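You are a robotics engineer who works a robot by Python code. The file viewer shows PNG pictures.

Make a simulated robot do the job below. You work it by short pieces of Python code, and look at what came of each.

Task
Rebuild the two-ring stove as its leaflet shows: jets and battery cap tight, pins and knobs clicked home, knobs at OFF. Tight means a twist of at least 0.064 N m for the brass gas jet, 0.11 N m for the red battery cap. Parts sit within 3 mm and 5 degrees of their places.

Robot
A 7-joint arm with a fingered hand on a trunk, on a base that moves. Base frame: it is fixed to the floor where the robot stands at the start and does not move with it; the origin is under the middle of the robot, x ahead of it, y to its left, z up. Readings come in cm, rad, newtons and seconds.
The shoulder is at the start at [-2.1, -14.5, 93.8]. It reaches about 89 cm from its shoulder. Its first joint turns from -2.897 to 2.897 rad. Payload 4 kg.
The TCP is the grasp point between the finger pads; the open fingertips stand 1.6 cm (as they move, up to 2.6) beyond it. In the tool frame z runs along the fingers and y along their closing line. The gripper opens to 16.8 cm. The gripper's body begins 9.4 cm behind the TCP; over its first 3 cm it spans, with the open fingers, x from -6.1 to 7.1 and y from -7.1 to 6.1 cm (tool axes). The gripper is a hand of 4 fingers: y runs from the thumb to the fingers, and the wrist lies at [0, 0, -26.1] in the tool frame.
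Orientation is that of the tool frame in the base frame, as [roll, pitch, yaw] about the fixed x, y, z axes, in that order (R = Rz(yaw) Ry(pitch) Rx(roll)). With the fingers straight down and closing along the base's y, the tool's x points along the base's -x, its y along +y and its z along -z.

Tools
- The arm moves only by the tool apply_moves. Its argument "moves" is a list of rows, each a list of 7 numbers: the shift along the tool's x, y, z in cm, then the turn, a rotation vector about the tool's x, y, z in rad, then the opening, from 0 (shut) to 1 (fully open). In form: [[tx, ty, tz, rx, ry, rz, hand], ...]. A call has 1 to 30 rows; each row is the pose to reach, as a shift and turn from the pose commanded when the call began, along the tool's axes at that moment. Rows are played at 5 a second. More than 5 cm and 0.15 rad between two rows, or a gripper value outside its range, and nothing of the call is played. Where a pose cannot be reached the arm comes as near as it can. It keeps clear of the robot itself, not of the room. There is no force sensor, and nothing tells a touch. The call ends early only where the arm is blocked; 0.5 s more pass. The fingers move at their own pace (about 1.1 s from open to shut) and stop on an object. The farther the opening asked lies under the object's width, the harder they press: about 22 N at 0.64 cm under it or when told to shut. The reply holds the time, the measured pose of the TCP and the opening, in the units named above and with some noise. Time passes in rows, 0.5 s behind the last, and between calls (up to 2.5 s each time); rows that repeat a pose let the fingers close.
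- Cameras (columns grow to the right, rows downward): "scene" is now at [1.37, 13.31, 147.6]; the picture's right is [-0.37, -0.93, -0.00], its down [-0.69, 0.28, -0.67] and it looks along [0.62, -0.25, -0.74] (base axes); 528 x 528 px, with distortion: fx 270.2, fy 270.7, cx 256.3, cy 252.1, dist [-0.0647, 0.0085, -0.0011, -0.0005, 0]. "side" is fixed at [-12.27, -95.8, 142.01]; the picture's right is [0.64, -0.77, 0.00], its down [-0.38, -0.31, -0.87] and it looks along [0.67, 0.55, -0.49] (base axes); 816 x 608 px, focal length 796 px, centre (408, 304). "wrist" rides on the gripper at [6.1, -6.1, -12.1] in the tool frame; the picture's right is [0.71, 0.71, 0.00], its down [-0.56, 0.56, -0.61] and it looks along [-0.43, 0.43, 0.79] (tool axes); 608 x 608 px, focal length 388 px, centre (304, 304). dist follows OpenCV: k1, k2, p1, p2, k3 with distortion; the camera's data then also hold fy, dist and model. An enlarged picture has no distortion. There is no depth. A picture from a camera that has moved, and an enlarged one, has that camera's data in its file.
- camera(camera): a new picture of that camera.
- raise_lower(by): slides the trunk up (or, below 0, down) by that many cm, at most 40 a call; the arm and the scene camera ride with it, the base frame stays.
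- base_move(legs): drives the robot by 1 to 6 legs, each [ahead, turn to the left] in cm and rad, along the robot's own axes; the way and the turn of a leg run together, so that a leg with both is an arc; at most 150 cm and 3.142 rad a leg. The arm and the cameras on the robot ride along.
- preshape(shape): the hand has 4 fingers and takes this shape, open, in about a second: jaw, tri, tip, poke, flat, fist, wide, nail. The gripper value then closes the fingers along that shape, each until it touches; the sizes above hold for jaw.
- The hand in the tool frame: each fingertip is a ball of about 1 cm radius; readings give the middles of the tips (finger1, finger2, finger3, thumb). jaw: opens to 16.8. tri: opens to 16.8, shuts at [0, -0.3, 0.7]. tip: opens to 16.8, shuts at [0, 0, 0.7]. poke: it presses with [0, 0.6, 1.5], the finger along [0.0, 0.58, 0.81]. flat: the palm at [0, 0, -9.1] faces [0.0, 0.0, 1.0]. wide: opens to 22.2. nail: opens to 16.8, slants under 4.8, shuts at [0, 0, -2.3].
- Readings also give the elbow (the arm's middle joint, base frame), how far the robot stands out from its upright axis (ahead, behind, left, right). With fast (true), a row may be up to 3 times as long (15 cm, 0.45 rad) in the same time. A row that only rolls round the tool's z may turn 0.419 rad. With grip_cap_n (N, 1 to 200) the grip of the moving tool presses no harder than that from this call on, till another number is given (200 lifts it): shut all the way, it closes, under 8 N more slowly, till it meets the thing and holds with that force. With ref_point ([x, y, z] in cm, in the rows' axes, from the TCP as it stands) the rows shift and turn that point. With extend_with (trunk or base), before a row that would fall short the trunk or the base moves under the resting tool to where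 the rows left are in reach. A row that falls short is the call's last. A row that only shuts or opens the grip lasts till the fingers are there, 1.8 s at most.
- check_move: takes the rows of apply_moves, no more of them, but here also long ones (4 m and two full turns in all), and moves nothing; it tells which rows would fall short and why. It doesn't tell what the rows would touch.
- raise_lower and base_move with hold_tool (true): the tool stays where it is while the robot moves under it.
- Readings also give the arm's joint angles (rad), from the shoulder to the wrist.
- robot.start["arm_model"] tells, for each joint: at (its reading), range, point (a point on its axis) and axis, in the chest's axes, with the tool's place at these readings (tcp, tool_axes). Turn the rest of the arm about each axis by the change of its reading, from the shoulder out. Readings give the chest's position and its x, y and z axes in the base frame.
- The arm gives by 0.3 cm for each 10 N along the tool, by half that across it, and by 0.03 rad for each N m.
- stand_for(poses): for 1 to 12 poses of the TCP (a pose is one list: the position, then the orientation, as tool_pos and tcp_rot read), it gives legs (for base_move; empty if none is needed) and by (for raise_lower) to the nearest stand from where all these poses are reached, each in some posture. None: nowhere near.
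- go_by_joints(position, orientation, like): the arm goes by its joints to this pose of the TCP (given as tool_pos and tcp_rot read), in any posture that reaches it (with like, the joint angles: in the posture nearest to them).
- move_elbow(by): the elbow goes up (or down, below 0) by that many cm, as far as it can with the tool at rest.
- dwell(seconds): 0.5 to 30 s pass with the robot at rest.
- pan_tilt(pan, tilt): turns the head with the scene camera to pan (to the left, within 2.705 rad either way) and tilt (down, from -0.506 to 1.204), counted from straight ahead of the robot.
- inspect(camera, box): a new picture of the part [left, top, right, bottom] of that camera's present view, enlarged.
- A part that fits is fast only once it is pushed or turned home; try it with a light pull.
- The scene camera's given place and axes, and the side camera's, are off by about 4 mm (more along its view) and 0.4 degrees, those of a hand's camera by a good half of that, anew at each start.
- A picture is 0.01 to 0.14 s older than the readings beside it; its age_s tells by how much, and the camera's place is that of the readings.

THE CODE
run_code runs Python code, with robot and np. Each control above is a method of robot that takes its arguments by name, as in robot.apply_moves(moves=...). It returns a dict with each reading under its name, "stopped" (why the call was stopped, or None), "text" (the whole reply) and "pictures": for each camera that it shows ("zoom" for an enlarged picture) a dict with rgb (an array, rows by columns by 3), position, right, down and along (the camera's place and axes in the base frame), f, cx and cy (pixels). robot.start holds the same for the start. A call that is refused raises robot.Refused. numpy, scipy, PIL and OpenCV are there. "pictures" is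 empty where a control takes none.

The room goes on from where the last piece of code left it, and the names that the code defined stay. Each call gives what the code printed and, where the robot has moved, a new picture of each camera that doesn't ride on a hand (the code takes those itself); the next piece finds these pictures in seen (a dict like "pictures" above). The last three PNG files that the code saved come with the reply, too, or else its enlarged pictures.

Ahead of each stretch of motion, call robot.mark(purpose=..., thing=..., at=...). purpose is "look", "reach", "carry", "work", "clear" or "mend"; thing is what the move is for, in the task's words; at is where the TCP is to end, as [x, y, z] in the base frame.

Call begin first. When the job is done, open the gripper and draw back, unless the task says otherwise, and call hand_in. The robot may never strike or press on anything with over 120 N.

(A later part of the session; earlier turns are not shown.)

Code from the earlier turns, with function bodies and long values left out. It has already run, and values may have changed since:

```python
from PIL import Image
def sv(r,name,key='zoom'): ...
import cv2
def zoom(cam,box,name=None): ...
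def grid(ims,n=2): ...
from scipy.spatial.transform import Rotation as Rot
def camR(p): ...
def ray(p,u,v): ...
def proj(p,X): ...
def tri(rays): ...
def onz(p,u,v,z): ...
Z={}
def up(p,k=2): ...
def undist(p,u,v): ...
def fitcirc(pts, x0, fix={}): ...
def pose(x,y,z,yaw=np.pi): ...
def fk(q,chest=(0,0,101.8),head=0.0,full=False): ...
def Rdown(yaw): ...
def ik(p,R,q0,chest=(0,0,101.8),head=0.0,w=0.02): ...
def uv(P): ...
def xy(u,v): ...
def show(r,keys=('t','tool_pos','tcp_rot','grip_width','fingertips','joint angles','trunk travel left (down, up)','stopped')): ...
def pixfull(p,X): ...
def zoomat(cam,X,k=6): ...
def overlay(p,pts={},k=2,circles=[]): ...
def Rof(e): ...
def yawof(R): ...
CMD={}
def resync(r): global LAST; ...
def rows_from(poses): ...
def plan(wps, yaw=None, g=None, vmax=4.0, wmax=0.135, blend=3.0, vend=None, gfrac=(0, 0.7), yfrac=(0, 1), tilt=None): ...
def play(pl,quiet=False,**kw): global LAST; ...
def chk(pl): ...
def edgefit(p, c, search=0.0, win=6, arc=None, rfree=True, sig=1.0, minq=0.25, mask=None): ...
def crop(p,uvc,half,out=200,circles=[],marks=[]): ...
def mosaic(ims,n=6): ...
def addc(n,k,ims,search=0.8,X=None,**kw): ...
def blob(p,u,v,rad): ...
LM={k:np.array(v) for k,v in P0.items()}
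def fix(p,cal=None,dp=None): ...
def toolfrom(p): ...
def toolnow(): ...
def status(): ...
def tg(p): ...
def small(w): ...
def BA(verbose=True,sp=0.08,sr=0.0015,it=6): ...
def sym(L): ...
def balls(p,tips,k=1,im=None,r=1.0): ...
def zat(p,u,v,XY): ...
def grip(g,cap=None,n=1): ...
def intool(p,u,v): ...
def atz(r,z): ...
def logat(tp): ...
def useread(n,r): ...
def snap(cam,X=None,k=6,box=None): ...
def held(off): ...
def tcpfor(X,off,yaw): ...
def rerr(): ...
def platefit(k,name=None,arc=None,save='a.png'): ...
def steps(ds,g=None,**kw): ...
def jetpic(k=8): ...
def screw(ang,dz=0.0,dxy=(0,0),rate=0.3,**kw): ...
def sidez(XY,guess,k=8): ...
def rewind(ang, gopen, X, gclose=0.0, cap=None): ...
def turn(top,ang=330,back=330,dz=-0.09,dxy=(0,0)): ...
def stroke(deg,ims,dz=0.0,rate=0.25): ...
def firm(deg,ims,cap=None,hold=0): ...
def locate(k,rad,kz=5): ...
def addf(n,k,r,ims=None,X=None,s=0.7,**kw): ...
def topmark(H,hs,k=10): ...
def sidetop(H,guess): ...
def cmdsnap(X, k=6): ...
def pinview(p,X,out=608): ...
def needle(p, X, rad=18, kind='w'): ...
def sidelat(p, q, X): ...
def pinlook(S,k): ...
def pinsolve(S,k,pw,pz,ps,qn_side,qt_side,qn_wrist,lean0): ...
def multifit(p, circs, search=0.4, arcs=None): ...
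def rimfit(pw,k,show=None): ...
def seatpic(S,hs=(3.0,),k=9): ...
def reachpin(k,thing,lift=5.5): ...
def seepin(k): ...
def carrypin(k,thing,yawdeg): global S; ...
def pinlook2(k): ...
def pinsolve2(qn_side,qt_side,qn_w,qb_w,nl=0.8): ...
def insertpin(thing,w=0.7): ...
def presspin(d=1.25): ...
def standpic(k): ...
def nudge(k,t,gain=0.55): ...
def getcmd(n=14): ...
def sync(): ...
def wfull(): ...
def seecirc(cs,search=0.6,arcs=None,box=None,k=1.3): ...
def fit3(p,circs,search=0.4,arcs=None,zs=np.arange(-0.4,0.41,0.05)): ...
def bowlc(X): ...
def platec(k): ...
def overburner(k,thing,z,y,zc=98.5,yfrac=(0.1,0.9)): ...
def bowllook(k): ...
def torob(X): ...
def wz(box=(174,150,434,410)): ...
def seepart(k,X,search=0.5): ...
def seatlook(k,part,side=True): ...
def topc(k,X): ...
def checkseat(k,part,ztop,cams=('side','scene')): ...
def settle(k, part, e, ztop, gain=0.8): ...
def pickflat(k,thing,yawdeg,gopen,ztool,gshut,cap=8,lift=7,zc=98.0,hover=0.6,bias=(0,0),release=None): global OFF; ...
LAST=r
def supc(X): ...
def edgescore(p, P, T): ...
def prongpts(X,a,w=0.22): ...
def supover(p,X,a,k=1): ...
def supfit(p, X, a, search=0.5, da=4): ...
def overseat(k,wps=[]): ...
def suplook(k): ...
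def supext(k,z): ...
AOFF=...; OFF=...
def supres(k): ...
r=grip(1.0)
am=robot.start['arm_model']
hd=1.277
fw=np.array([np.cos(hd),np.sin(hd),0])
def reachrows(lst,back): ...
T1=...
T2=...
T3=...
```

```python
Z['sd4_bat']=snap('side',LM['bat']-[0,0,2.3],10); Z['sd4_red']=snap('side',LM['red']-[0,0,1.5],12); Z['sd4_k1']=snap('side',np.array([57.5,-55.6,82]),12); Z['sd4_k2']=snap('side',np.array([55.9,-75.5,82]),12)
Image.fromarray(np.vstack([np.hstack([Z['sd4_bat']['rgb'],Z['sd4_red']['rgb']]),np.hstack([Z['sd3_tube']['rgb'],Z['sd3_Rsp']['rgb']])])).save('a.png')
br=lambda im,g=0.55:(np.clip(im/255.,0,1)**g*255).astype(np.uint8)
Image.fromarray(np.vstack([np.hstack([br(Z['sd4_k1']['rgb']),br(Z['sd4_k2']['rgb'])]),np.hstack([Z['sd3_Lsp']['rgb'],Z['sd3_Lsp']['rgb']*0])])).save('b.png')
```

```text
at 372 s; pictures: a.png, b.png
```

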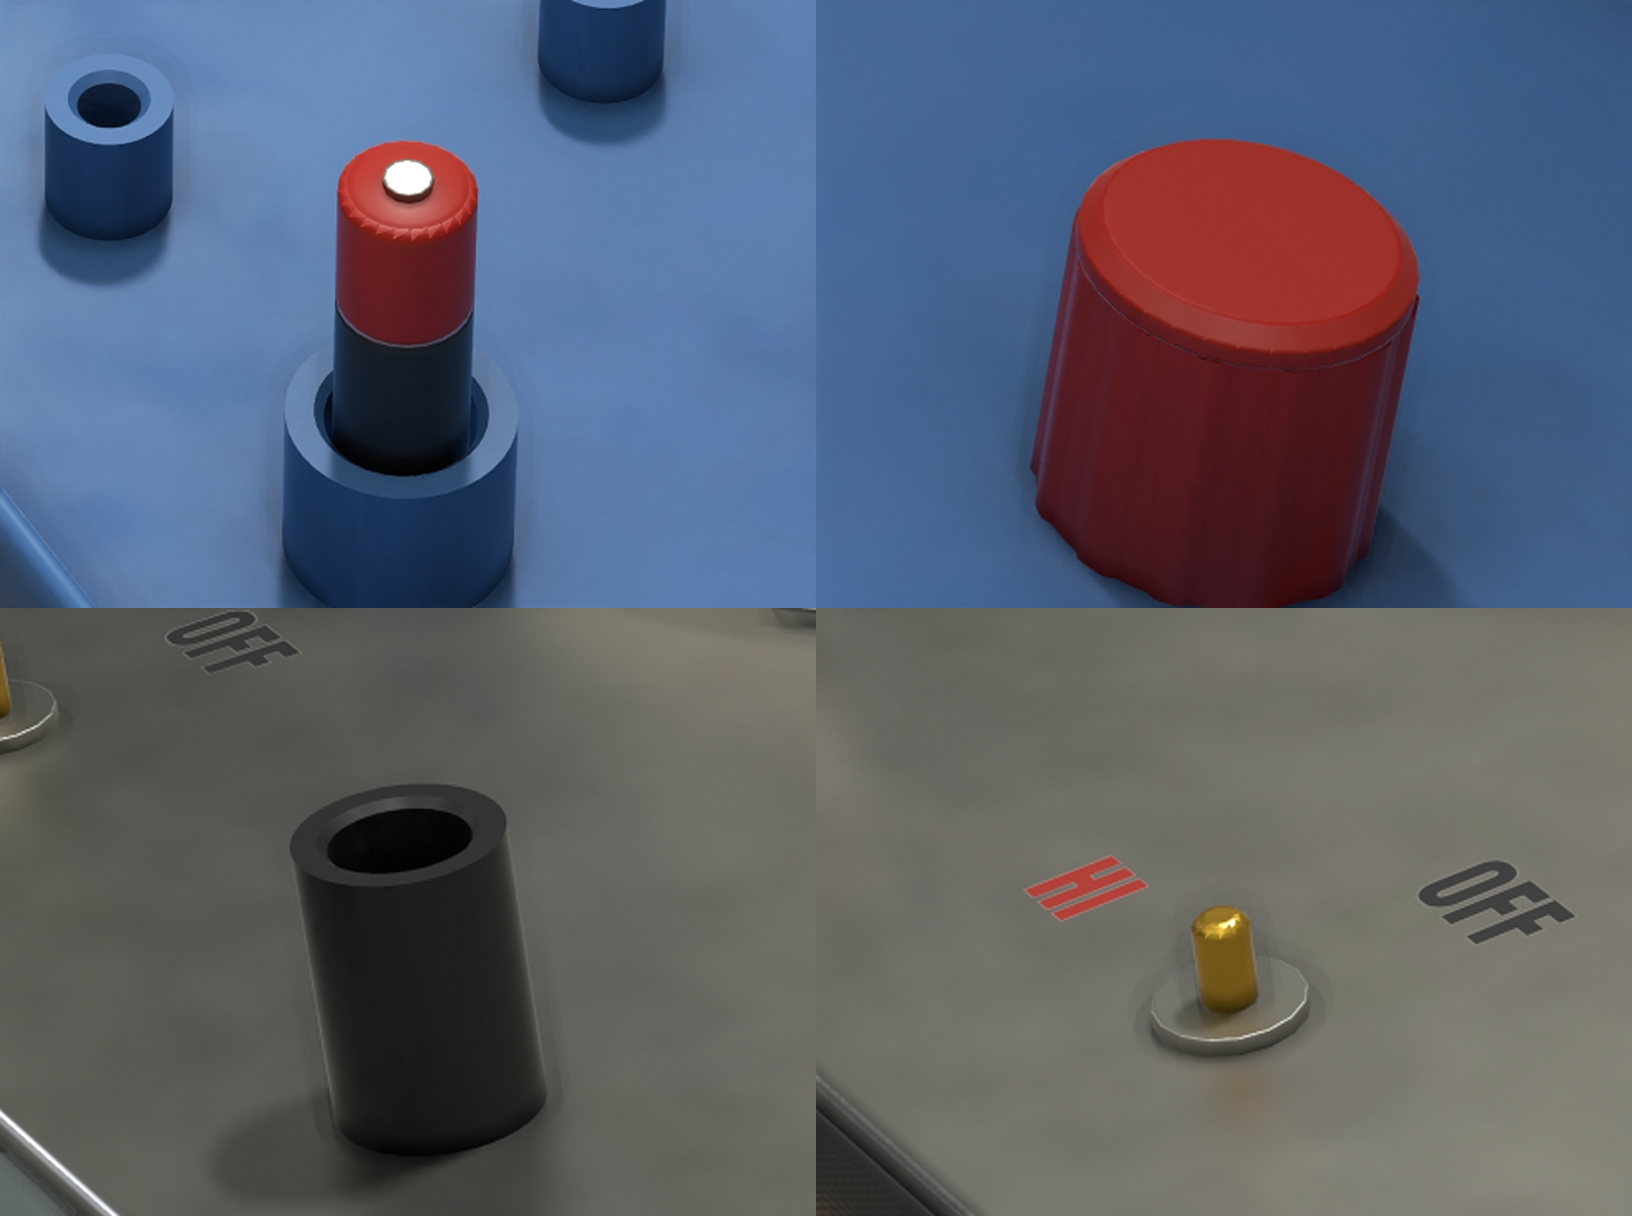

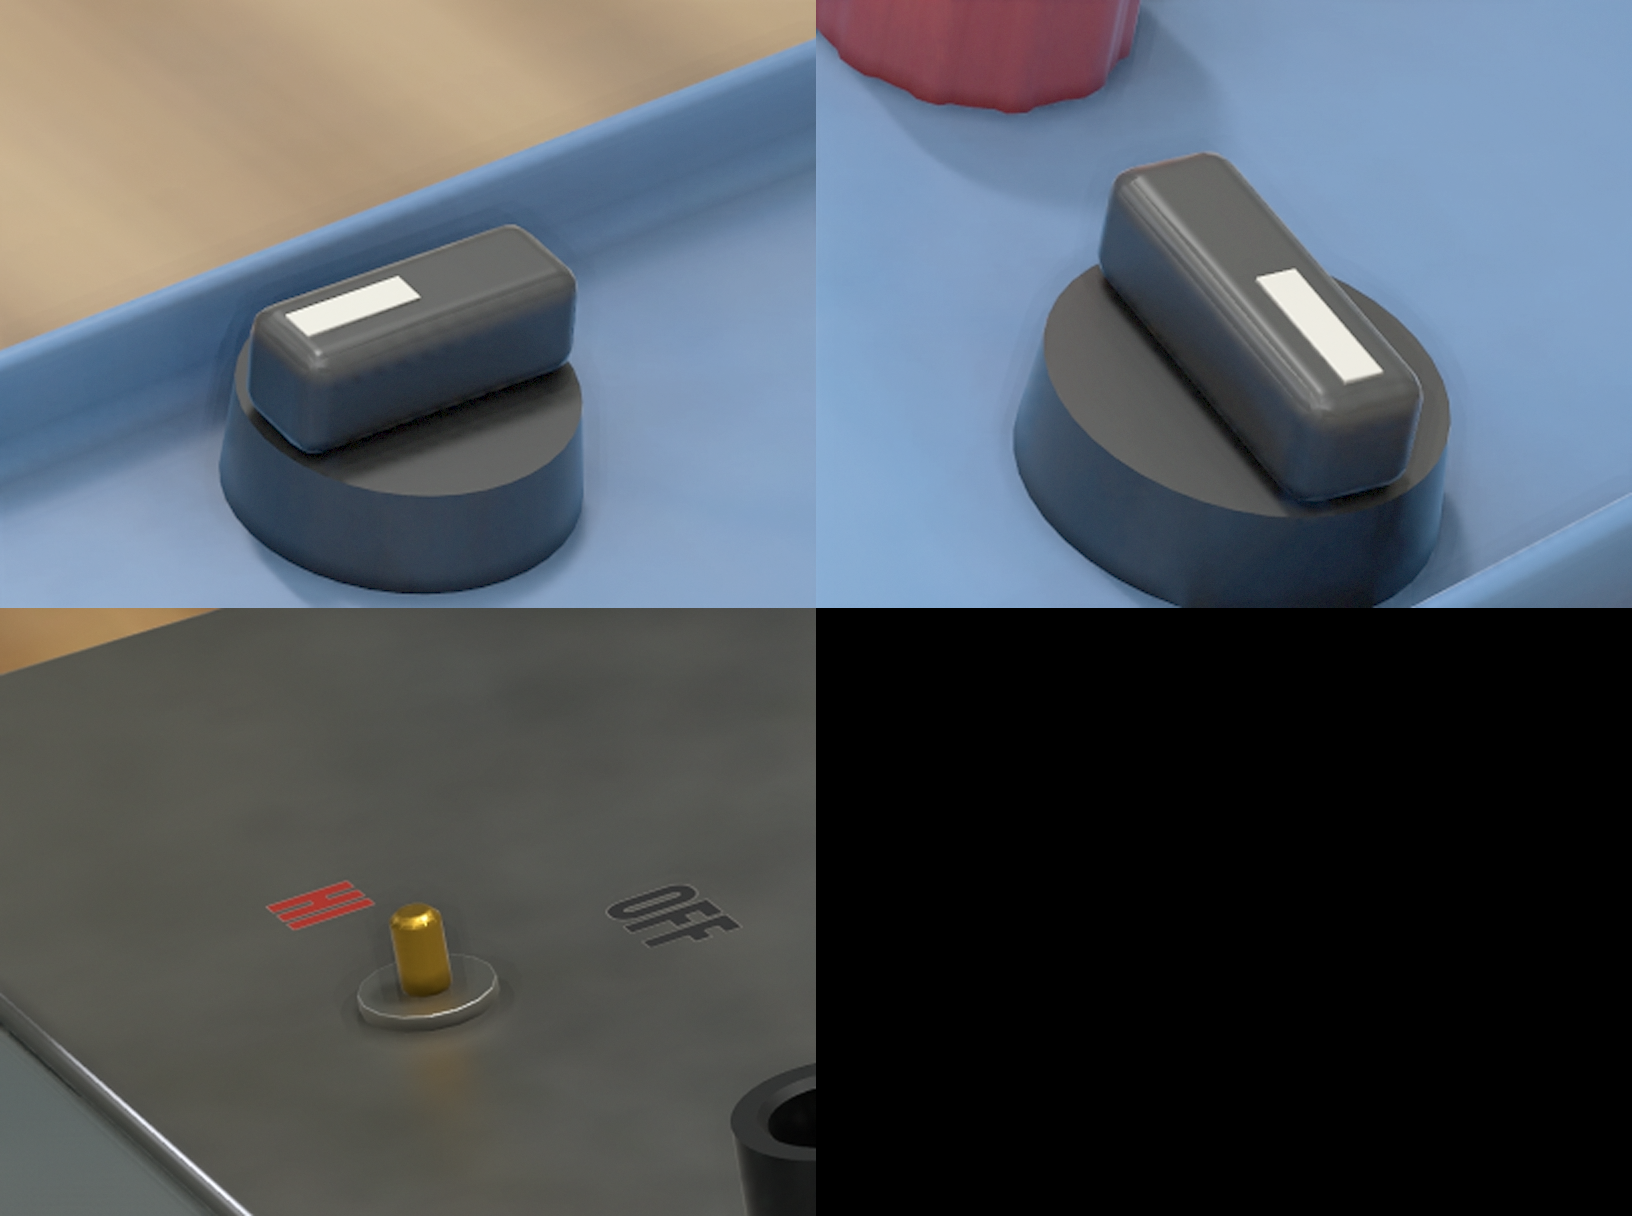

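```python
for nm,a,b in(('Rsp',('sd3_Rsp',403.5,313),('sc2_Rsp',273.5,266)),('Lsp',('sd3_Lsp',414.5,308),('sc2_Lsp',269.5,265.5))):
    X,res=tri([ray(fix(Z[a[0]]),*a[1:]),ray(fix(Z[b[0]]),*b[1:])]); print(nm,X,res, onz(fix(Z[a[0]]),*a[1:],89.79))
for nm,k,uvp in(('Rw','sd3_Rsp',(414,391)),('Lw','sd3_Lsp',(428,386))):
    print(nm,onz(fix(Z[k]),*uvp,88.82))
for k,uvp,z in(('sd3_Rsp',(1496-816,902-608),88.64),('sd3_Lsp',(673,916-608),88.64),('sd3_Rsp',(1086-816,888-608),88.64),('sd3_Lsp',(320,905-608),88.64)): print('label',onz(fix(Z[k]),*uvp,z))
for k,cs in(('sd4_k1',[(285,316),(399,276),(420,296),(305,336)]),('sd4_k2',[(440,277),(480,268),(567,372),(528,381)])):
    P=np.array([onz(fix(Z[k]),u+.5,v+.5,83.07) for u,v in cs]); print(k,np.round(P,2),P.mean(0))
def knobc(X): return [[X[0],X[1],X[2],1.8]]
for k,X in(('sd4_k1',[57.5,-55.6,81.85]),('sd4_k2',[55.9,-75.5,81.85])):
    best=[]
    for rr in(1.7,1.75,1.8,1.85,1.9):
        o=multifit(Z[k],[[*X,rr]],0.4); th=np.linspace(0,2*np.pi,100); best.append((rr,o,edgescore(Z[k],np.c_[X[0]+o[0]+rr*np.cos(th),X[1]+o[1]+rr*np.sin(th),X[2]+0*th],np.c_[-np.sin(th),np.cos(th),0*th]).round(2)))
    print(k,best)
print('tube',multifit(Z['sd3_tube'],[[*LM['tube'],1.14],[*LM['tube'],0.88]],0.3),multifit(Z['sc2_tube'],[[*LM['tube'],1.14]],0.3))
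B=LM['bat']; Rd=LM['red']
Image.fromarray(np.vstack([np.hstack([overlay(fix(Z['sd4_bat']),{},1,[[*B,0.25],[B[0],B[1],B[2]-0.25,0.72],[B[0],B[1],B[2]-1.6,0.72],[B[0],B[1],82.4,1.2],[B[0],B[1],80.64,1.2]]),overlay(fix(Z['sd4_red']),{},1,[[*Rd,1.32],[Rd[0],Rd[1],Rd[2]-0.2,1.52],[Rd[0],Rd[1],80.64,1.55]])]),
 np.hstack([overlay(fix(Z['sd3_tube']),{},1,[[*LM['tube'],1.14],[*LM['tube'],0.88],[*LM['tube'][:2],88.64,1.14]]),overlay(fix(Z['sd4_k2']),{},1,[[55.9,-75.5,81.85,1.8],[55.9,-75.5,80.64,1.9]])])])).save('a.png')
```

```text
Rsp [ 36.613 -27.103  89.765] [np.float64(0.0406578596985037), np.float64(0.04065785969850196)] [ 36.537 -27.152  89.79 ]
Lsp [40.462 -4.538 89.818] [np.float64(0.04754843319945462), np.float64(0.04754843319947452)] [40.427 -4.517 89.79 ]
Rw [ 36.558 -27.127  88.82 ]
Lw [40.347 -4.64  88.82 ]
label [ 39.687 -27.582  88.64 ]
label [43.57  -4.912 88.64 ]
label [ 37.124 -24.071  88.64 ]
label [41.018 -1.4   88.64 ]
sd4_k1 [[ 56.08 -55.02  83.07]
 [ 57.41 -55.55  83.07]
 [ 57.26 -55.9   83.07]
 [ 55.93 -55.36  83.07]] [ 56.671 -55.459  83.07 ]
sd4_k2 [[ 55.96 -75.75  83.07]
 [ 56.31 -75.98  83.07]
 [ 55.51 -77.15  83.07]
 [ 55.18 -76.93  83.07]] [ 55.739 -76.454  83.07 ]
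sd4_k1 [(1.7, array([-0.15, -0.31]), np.float64(6.26)), (1.75, array([-0.24, -0.31]), np.float64(7.32)), (1.8, array([-0.22, -0.24]), np.float64(8.02)), (1.85, array([-0.225, -0.18 ]), np.float64(6.26)), (1.9, array([-0.25, -0.13]), np.float64(5.06))]
sd4_k2 [(1.7, array([ 0.005, -0.225]), np.float64(5.8)), (1.75, array([ 0.16 , -0.365]), np.float64(5.72)), (1.8, array([ 0.135, -0.325]), np.float64(9.09)), (1.85, array([ 0.095, -0.275]), np.float64(5.62)), (1.9, array([ 0.05, -0.25]), np.float64(5.3))]
tube [0.   0.01] [0.135 0.08 ]
at 372 s; pictures: a.png
```

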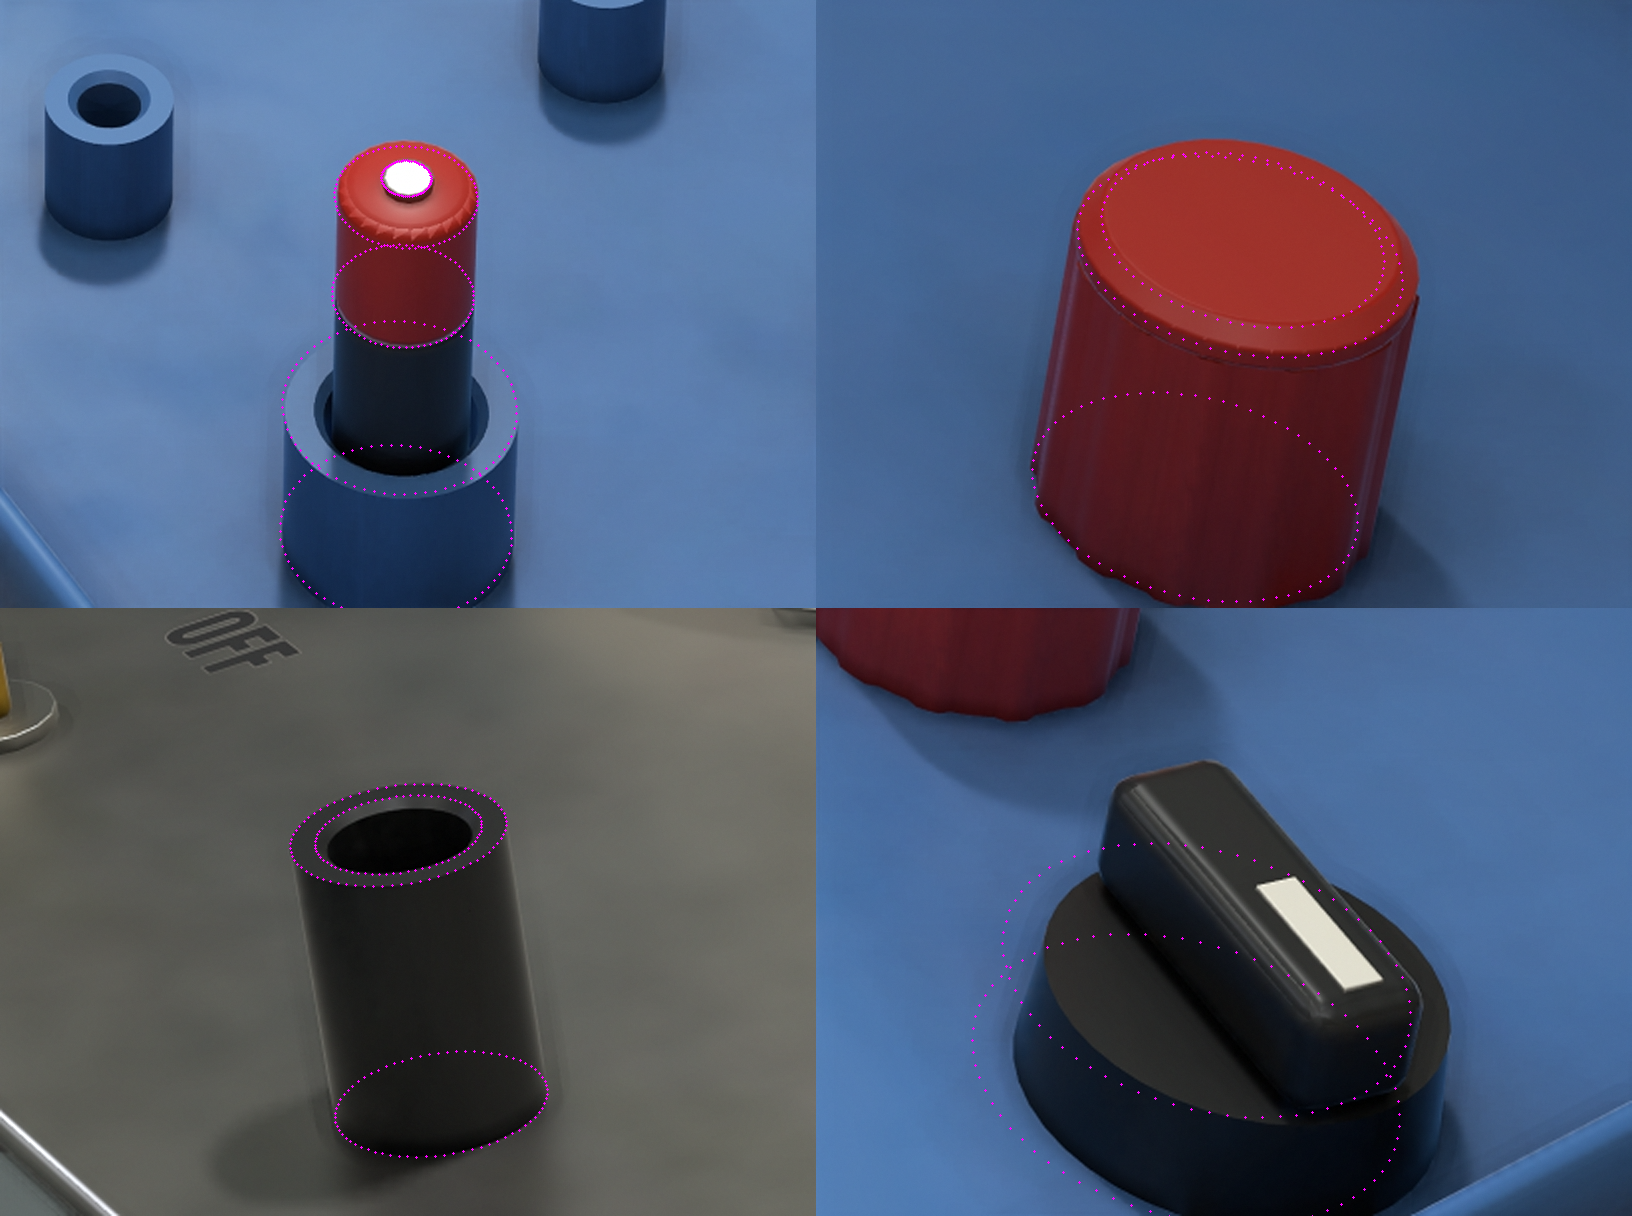

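```python
LM['Rsp']=np.array([36.56,-27.14,89.79]); LM['Lsp']=np.array([40.40,-4.56,89.79]); LM['k1']=np.array([57.42,-55.76,83.07]); LM['k2']=np.array([56.2,-75.77,83.07]); KA={'k1':np.radians(158.1),'k2':np.radians(-123.9)}
LM['red']=np.array([60.80,-70.97,83.84])
robot.mark(purpose='clear',thing='second pan support',at=[54.1,-6.9,101])
r=play(plan([[CMD['p'][0],CMD['p'][1],101.0]]))
robot.mark(purpose='reach',thing='battery',at=[39,-56.7,101])
r=robot.base_move(legs=[[-53,0]]); LAST=r; print(r['text']); sync(); print(CMD, uv(r['robot x, y, heading'][:2]))
print('read - cmd',rerr(),Rot.from_matrix(Rof(r['tcp_rot'])@CMD['R'].T).as_rotvec())
```

```text
t 373.0 pos [54.33, -6.96, 101.05] err [ 0.23 -0.06  0.05] rerr [-0.005 -0.     0.001] w 16.81 q [1.939, 0.183, -0.183, 2.176, 0.005, 1.145, -1.466] trunk 1.4 pics []
t: 376.2
tool_pos: [38.73, -58.6, 101.12]
tcp_rot: [-3.14, 0.004, 2.189]
grip_width: 16.81
shape: jaw
fingertips: [[9.3, -0.01, 0.65], [-0.05, 9.38, 0.71], [-9.31, 0.0, 0.68], [-0.02, -9.49, 0.69]]
joint angles: [1.939, 0.183, -0.182, 2.176, 0.003, 1.145, -1.466]
elbow: [20.27, -37.89, 135.79]
trunk travel left (down, up): [-57.6, 1.4]
robot x, y, heading: [6.57, -34.1, 1.274]
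stands out: [25.8, 26.2, 26.7, 46.9]
chest position: [6.4, -34.24, 109.22]
chest axes: [[0.2898, 0.9571, -0.0003], [-0.9571, 0.2898, 0.0001], [0.0002, 0.0003, 1.0]]
head pan, tilt: [-1.398, 0.901]
cmd [ 38.773 -58.559 101.043] vs mine [ 54.104  -6.898 101.   ] drot [-0.004 -0.004 -0.002] fit 0.09195265773624328
{'g': np.float64(1.0), 'p': array([ 38.773, -58.559, 101.043]), 'R': array([[-0.579,  0.815,  0.004],
       [ 0.815,  0.579, -0.004],
       [-0.006,  0.001, -1.   ]]), 'yaw': np.float64(2.188155150414341)} [ 15.66  -30.996]
read - cmd [-0.043 -0.041  0.077] [-0.     0.003  0.001]
at 376 s; pictures: scene, side
```

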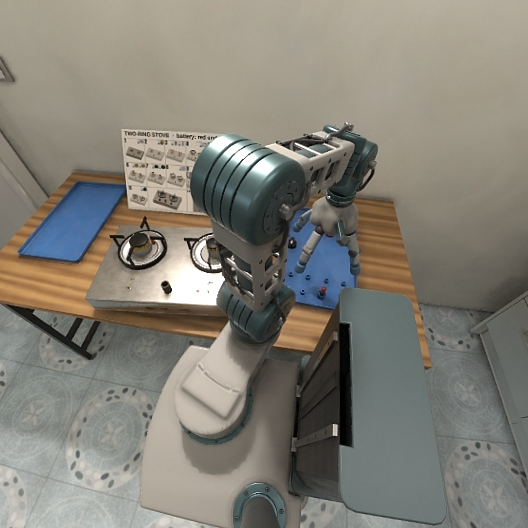

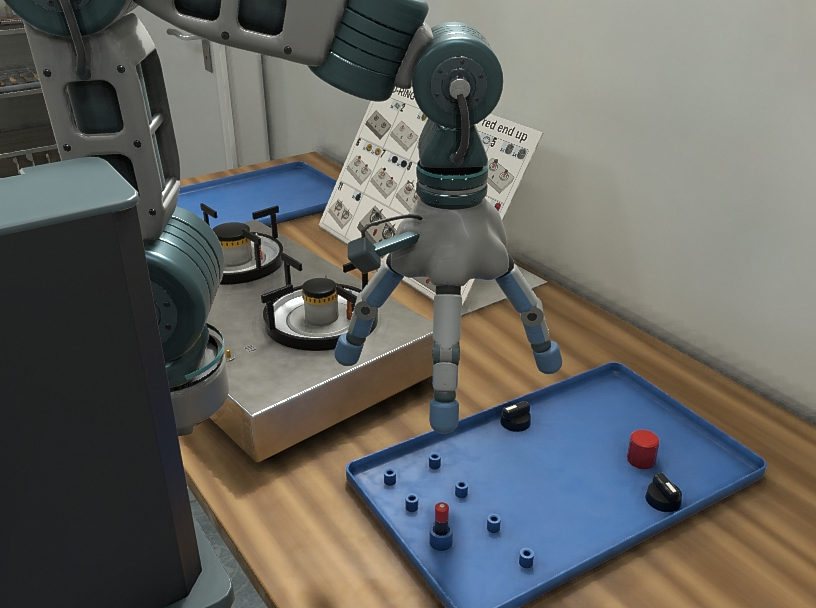

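```python
y=np.radians(102.6); B=LM['bat']; T=B+[0,0,0.0]
pl=plan([[T[0],T[1],91],T+[0,0,0.8]],yaw=y,g=0.16,blend=4,gfrac=(0,0.6),yfrac=(0,0.8),vmax=2.6)
print(robot.check_move(moves=rows_from(pl[0]))['text'][:60],len(pl[0]))
robot.mark(purpose='reach',thing='battery',at=list(np.round(T,1)))
r=play(pl)
def batc(X): return [[*X,0.25],[X[0],X[1],X[2]-0.2,0.70]]
def seebat(X):
    p=wz((214,190,394,370)); o=fit3(p,batc(X),0.5); ps=snap('side',X-[0,0,1],10); return p,o,ps
p,o,ps=seebat(B); t=p['tR'].T@(B+o-CMD['p']); print(o,t,r['fingertips'])
Image.fromarray(np.hstack([overlay(fix(p),{},1,batc(B+o)),overlay(fix(ps),{'tcp':np.array(r['tool_pos'])},1,batc(B))])).save('a.png')
```

```text
every row is in reach
fingertips at the last pose, as now be 9
t 378.5 pos [35.74, -60.66, 86.33] err [ 0.07  0.05 -0.01] rerr [-0.001  0.003 -0.002] w 2.89 q [1.951, 0.311, 0.161, 2.407, 0.002, 0.576, -1.204] trunk 1.4 pics []
[-0.131  0.081  0.15 ] [ 0.108 -0.108  0.65 ] [[2.44, -0.01, 0.71], [-0.01, 2.51, 0.72], [-2.54, 0.02, 0.68], [0.01, -2.45, 0.66]]
at 379 s; pictures: scene, side, a.png
```

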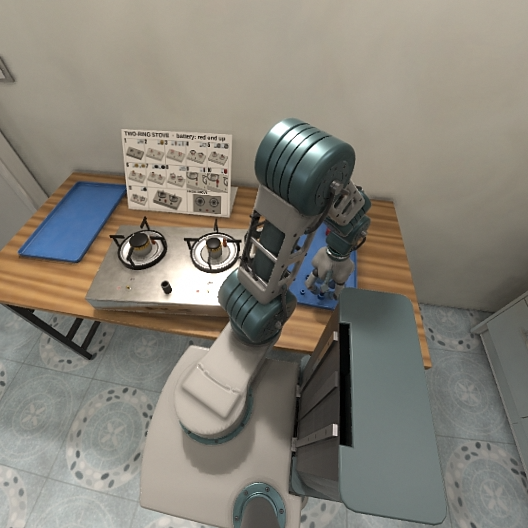

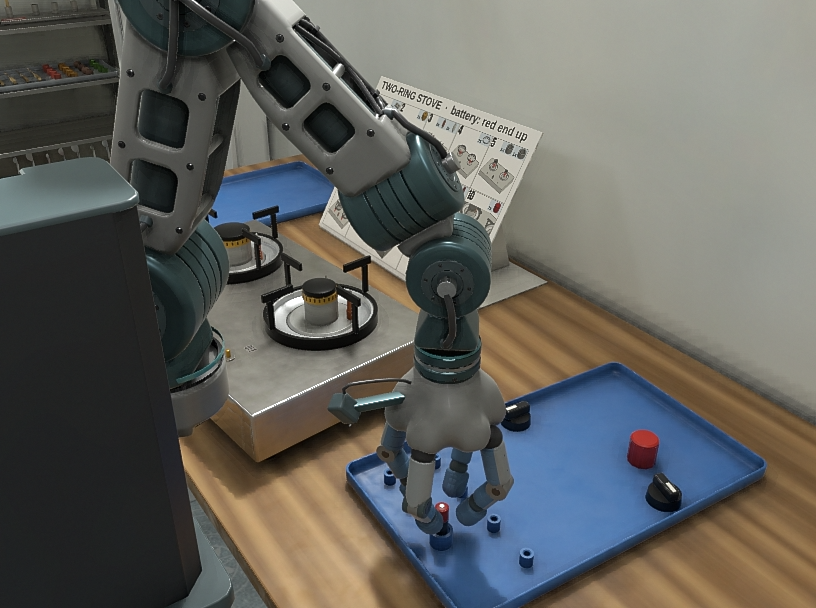

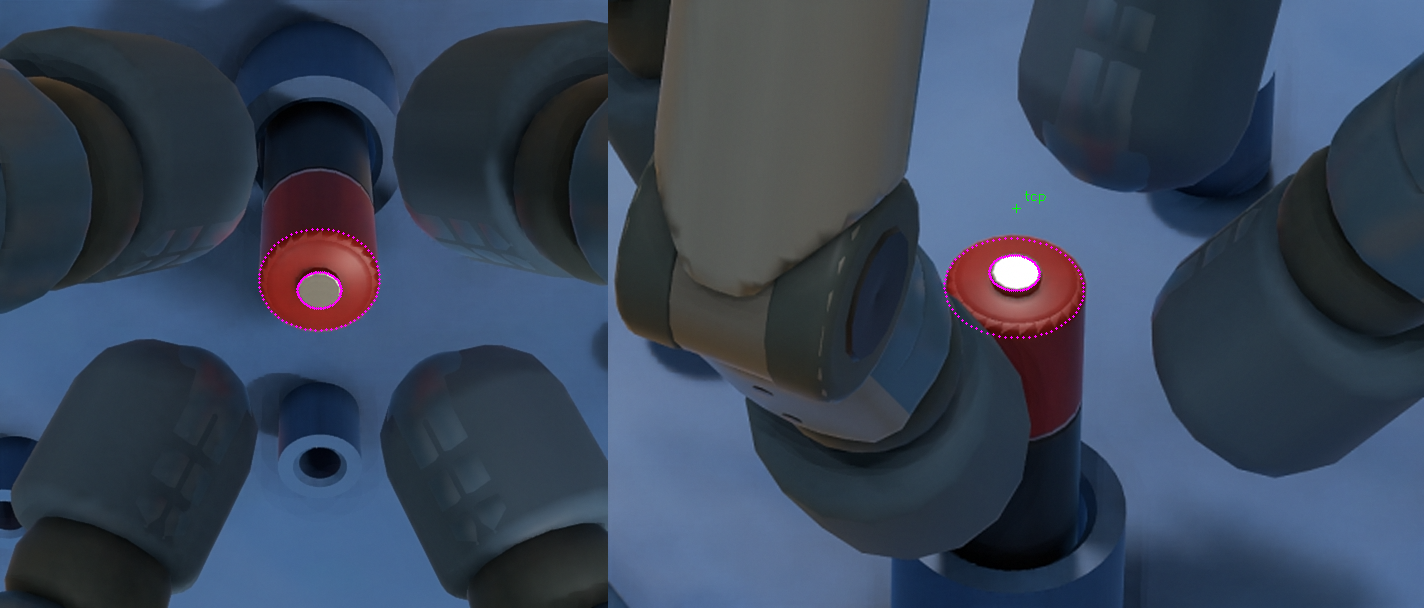

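```python
r=steps([[-0.11,-0.02,-0.4],[-0.11,-0.02,-0.75]])
p=wz((214,190,394,370)); dz=LAST['tool_pos'][2]-CMD['p'][2]; o=fit3(p,batc(B-[0,0,dz]),0.5,zs=[0]); t=p['tR'].T@(B-[0,0,dz]+o-CMD['p']); print(t)
if np.linalg.norm(t[:2]-[0.03,0.08])<0.22:
    r=grip(0.0,10); p=wz((214,190,394,370)); dz=LAST['tool_pos'][2]-CMD['p'][2]; o=fit3(p,batc(B-[0,0,dz]),0.5,zs=[0]); OFF=p['tR'].T@(B-[0,0,dz]+o-CMD['p']); print(OFF)
ps=snap('side',B-[0,0,1.5],10)
Image.fromarray(np.hstack([overlay(fix(p),{},1,batc(B-[0,0,dz]+o)),overlay(fix(ps),{'tcp':np.array(r['tool_pos'])},1,batc(B)+[[B[0],B[1],82.4,0.7]])])).save('a.png')
```

```text
t 379.4 pos [35.52, -60.83, 85.55] err [-0.04 -0.1  -0.04] rerr [-0.001  0.003 -0.002] w 2.55 q [1.953, 0.312, 0.183, 2.414, 0.002, 0.545, -1.208] trunk 1.4 pics []
[0.037 0.131 0.01 ]
t 380.8 pos [35.54, -60.83, 85.55] err [-0.02 -0.1  -0.04] rerr [-0.001  0.003 -0.002] w 0.88 q [1.953, 0.312, 0.183, 2.416, 0.002, 0.545, -1.208] trunk 1.4 pics []
tips [[1.55, -0.02, 0.56], [-0.03, 1.53, 0.7], [-1.26, 0.06, 0.66], [-0.03, -1.28, 0.55]]
[0.056 0.14  0.01 ]
at 381 s; pictures: scene, side, a.png
```

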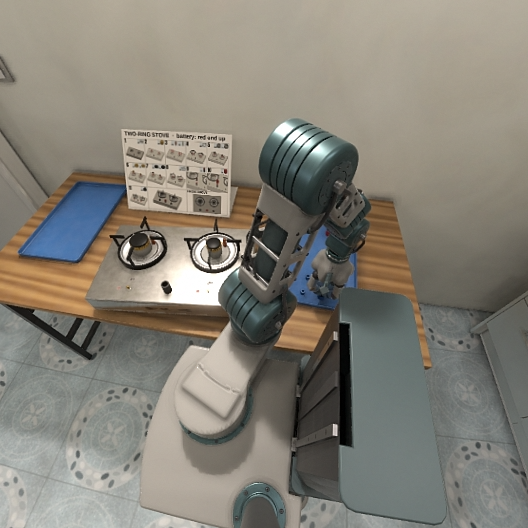

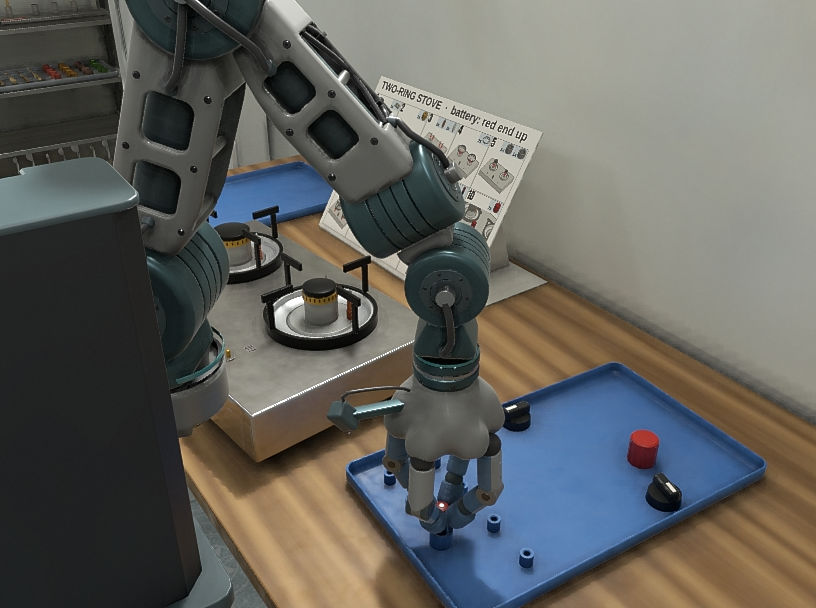

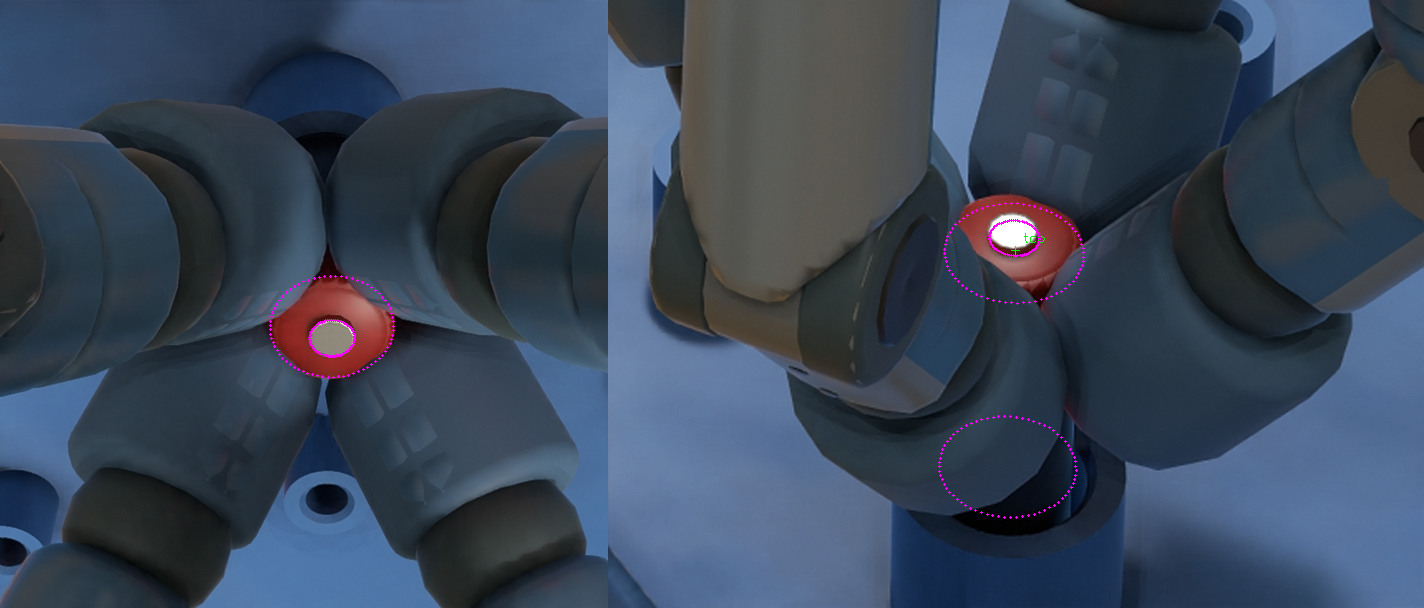

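```python
H=LM['tube'].copy(); y=CMD['yaw']; T=tcpfor([H[0],H[1],H[2]+0.55+4.9],OFF,y); p0=CMD['p'].copy()
robot.mark(purpose='carry',thing='battery',at=list(np.round(T-[0,0,3.8],1)))
pre=[(p0+[0,0,h],CMD['R'],0.0) for h in(0.5,1.4,2.7)]
CMD['p']=p0+[0,0,2.7]; pl=plan([p0+[0,0,12],[38,-38,100.5],[T[0],T[1],100.5],T],blend=4,vmax=3.8); CMD['p']=p0
pl=(pre+pl[0],pl[1]); print(robot.check_move(moves=rows_from(pl[0]))['text'][:60],len(pl[0]))
r=play(pl)
def tubec(X): return [[*X,1.14],[*X,0.88]]
def batpics():
    p=wz((214,130,394,310)); pn=wz((214,190,394,370)); X0=CMD['p']+pn['tR']@OFF; o=fit3(pn,batc(X0),0.3,zs=[0]); print('nub slip',o); X=X0+o
    ps=snap('side',H+[0,0,2],12); pc=snap('scene',H+[0,0,2],8); dz=LAST['tool_pos'][2]-CMD['p'][2]
    Xr=np.array(LAST['tool_pos'])+pn['tR']@OFF
    Image.fromarray(np.hstack([overlay(fix(p),{},1,tubec(H-[0,0,dz])+[[X[0],X[1],X[2]-4.9,0.7]]),overlay(fix(ps),{},1,tubec(H)+[[Xr[0],Xr[1],Xr[2]-4.9,0.7]])])).save('a.png'); Image.fromarray(cv2.resize(pc['rgb'],None,fx=1.5,fy=1.5,interpolation=cv2.INTER_CUBIC)).save('b.png'); return p,ps,pc,X
p,ps,pc,X=batpics()
```

```text
every row is in reach
fingertips at the last pose, as now be 20
t 385.3 pos [38.55, -16.06, 97.4] err [ 0.18 -0.15 -0.1 ] rerr [-0.001  0.003 -0.002] w 0.87 q [0.578, 0.6, -0.485, 2.557, -0.002, 1.072, -0.117] trunk 1.4 pics []
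nub slip [0.045 0.    0.   ]
at 385 s; pictures: scene, side, a.png, b.png
```

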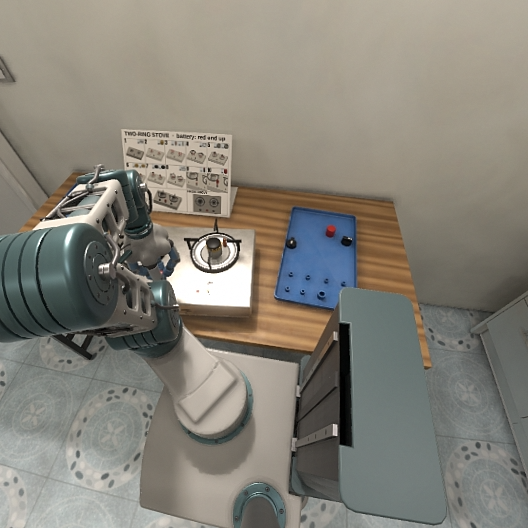

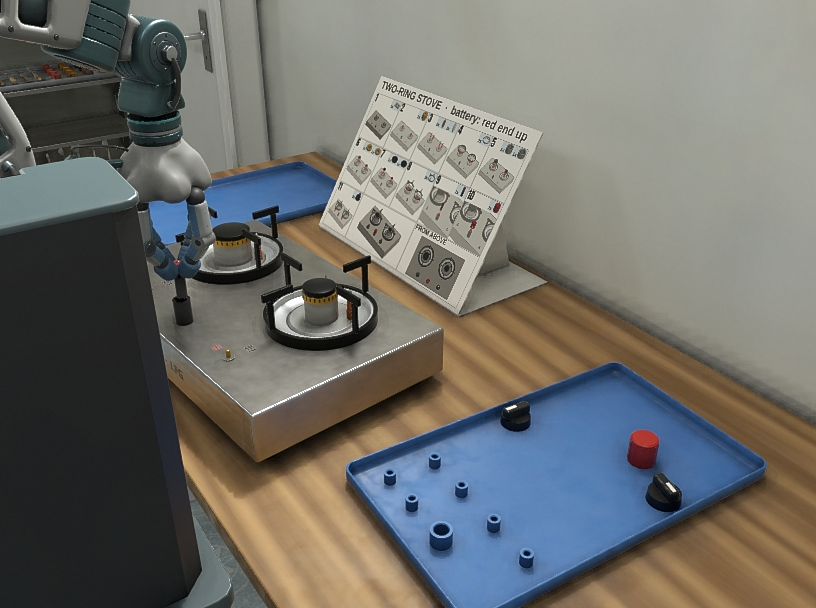

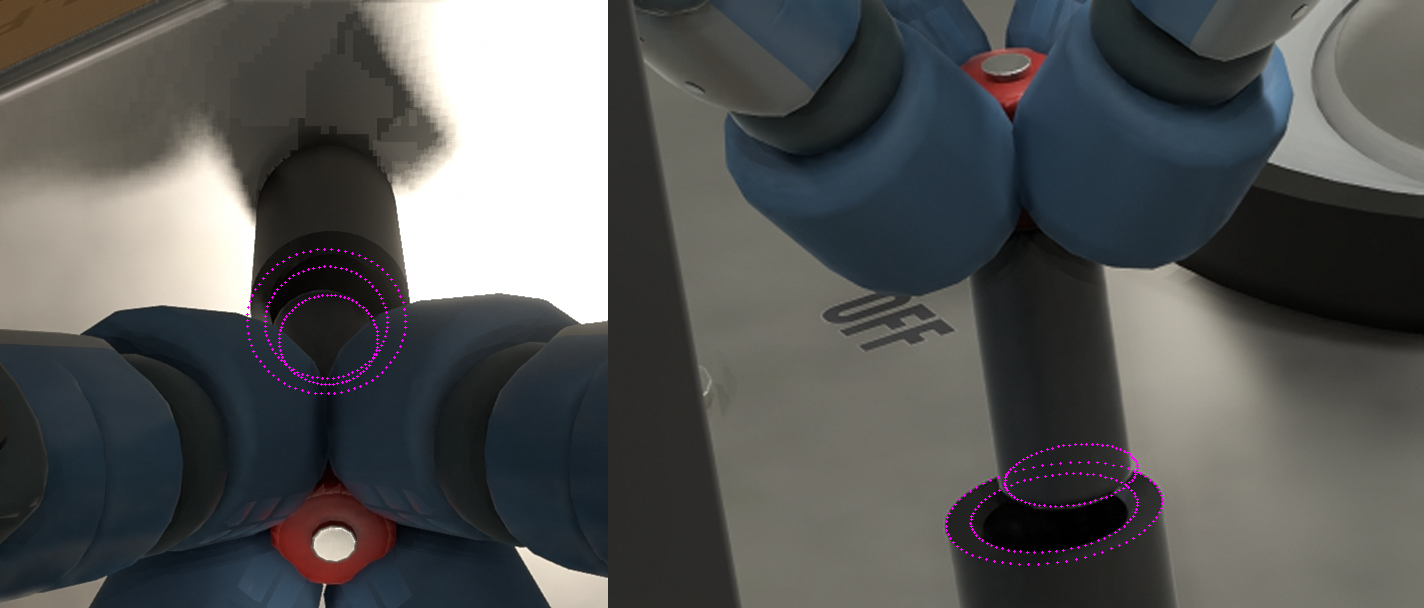

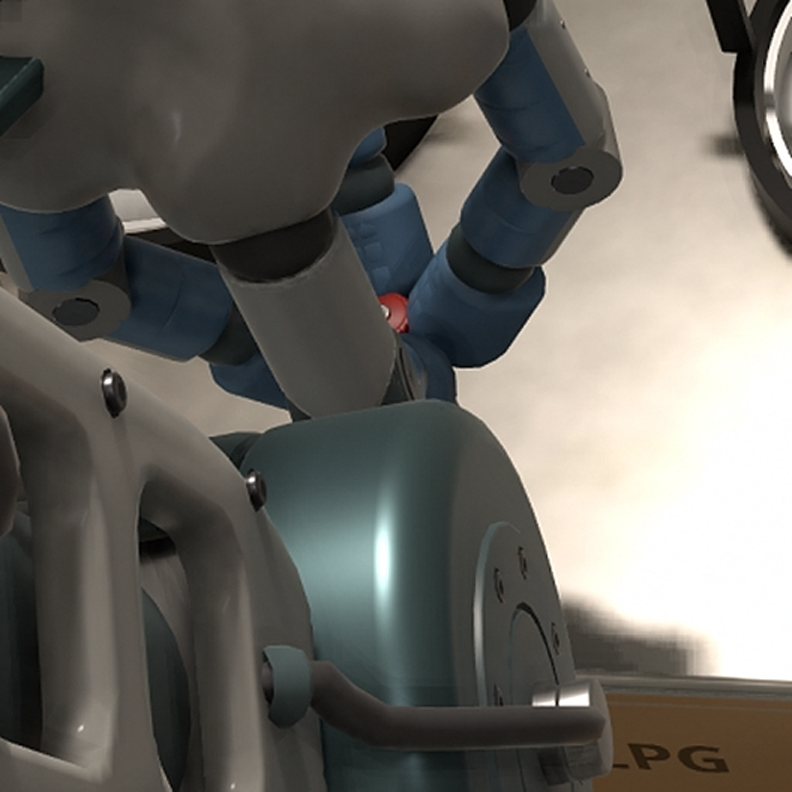

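```python
r=steps([[-0.13,0.13,-0.05],[-0.13,0.13,-0.25]]); p,ps,pc,X=batpics()
```

```text
t 386.3 pos [38.41, -15.8, 97.25] err [ 0.17 -0.02 -0.  ] rerr [-0.001  0.003  0.   ] w 0.82 q [0.524, 0.679, -0.466, 2.55, -0.002, 1.059, -0.145] trunk 1.4 pics []
nub slip [0.03 0.   0.  ]
at 386 s; pictures: scene, side, a.png, b.png
```

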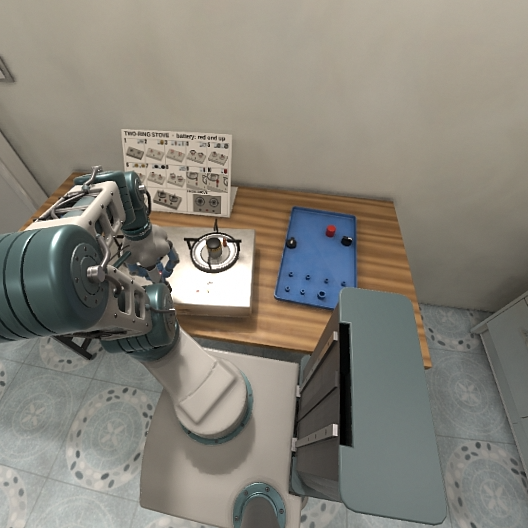

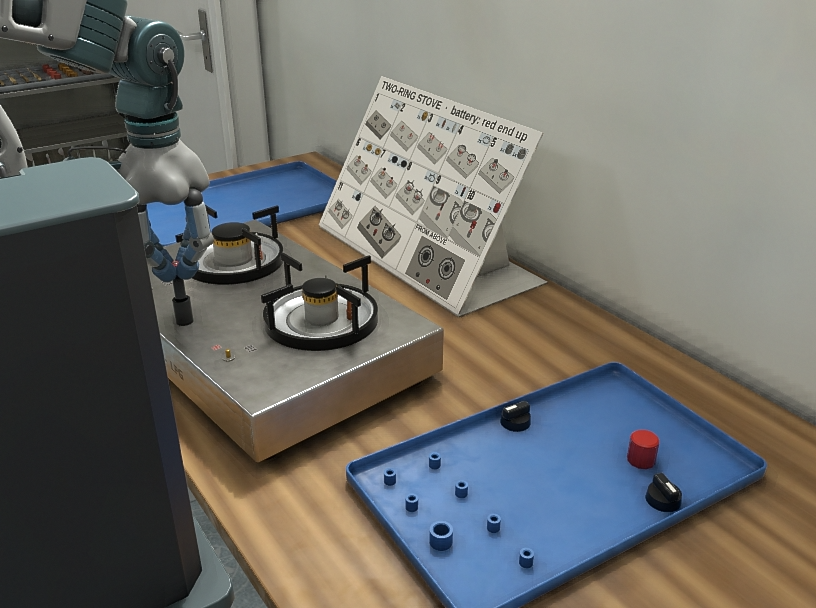

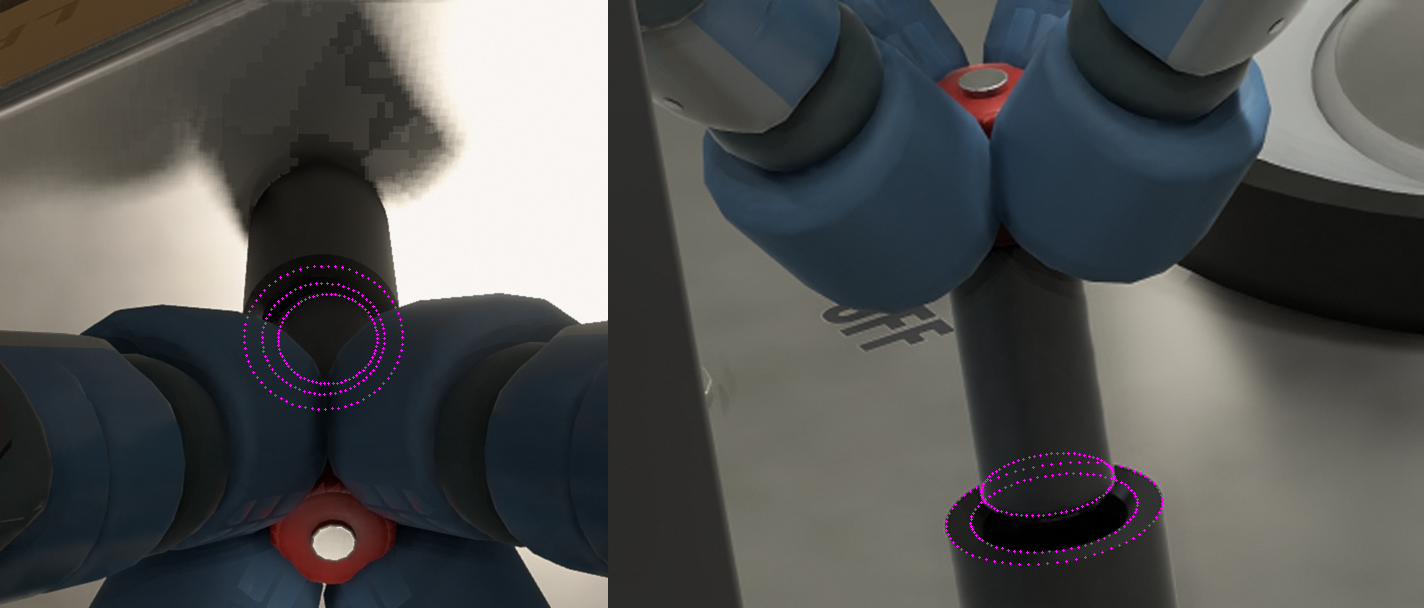

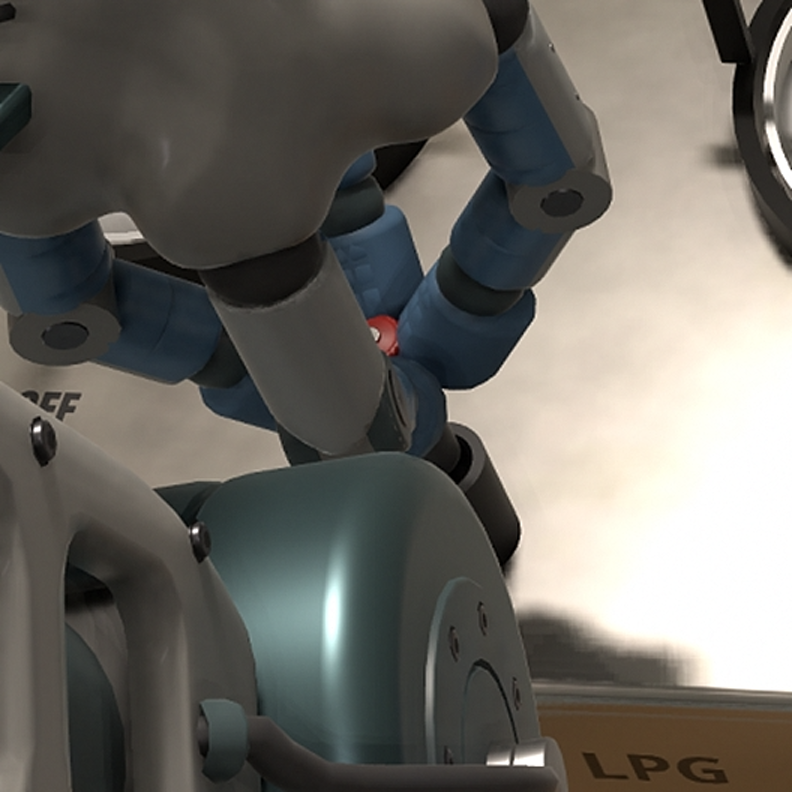

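```python
r=steps([[0,-0.07,-0.2],[0,-0.07,-0.5],[0,-0.07,-0.85]]); p,ps,pc,X=batpics()
```

```text
t 387.4 pos [38.19, -15.81, 96.46] err [-0.05  0.04  0.06] rerr [-0.001  0.003 -0.002] w 0.82 q [0.457, 0.792, -0.422, 2.548, -0.002, 1.018, -0.19] trunk 1.4 pics []
nub slip [0.02 0.   0.  ]
at 387 s; pictures: scene, side, a.png, b.png
```

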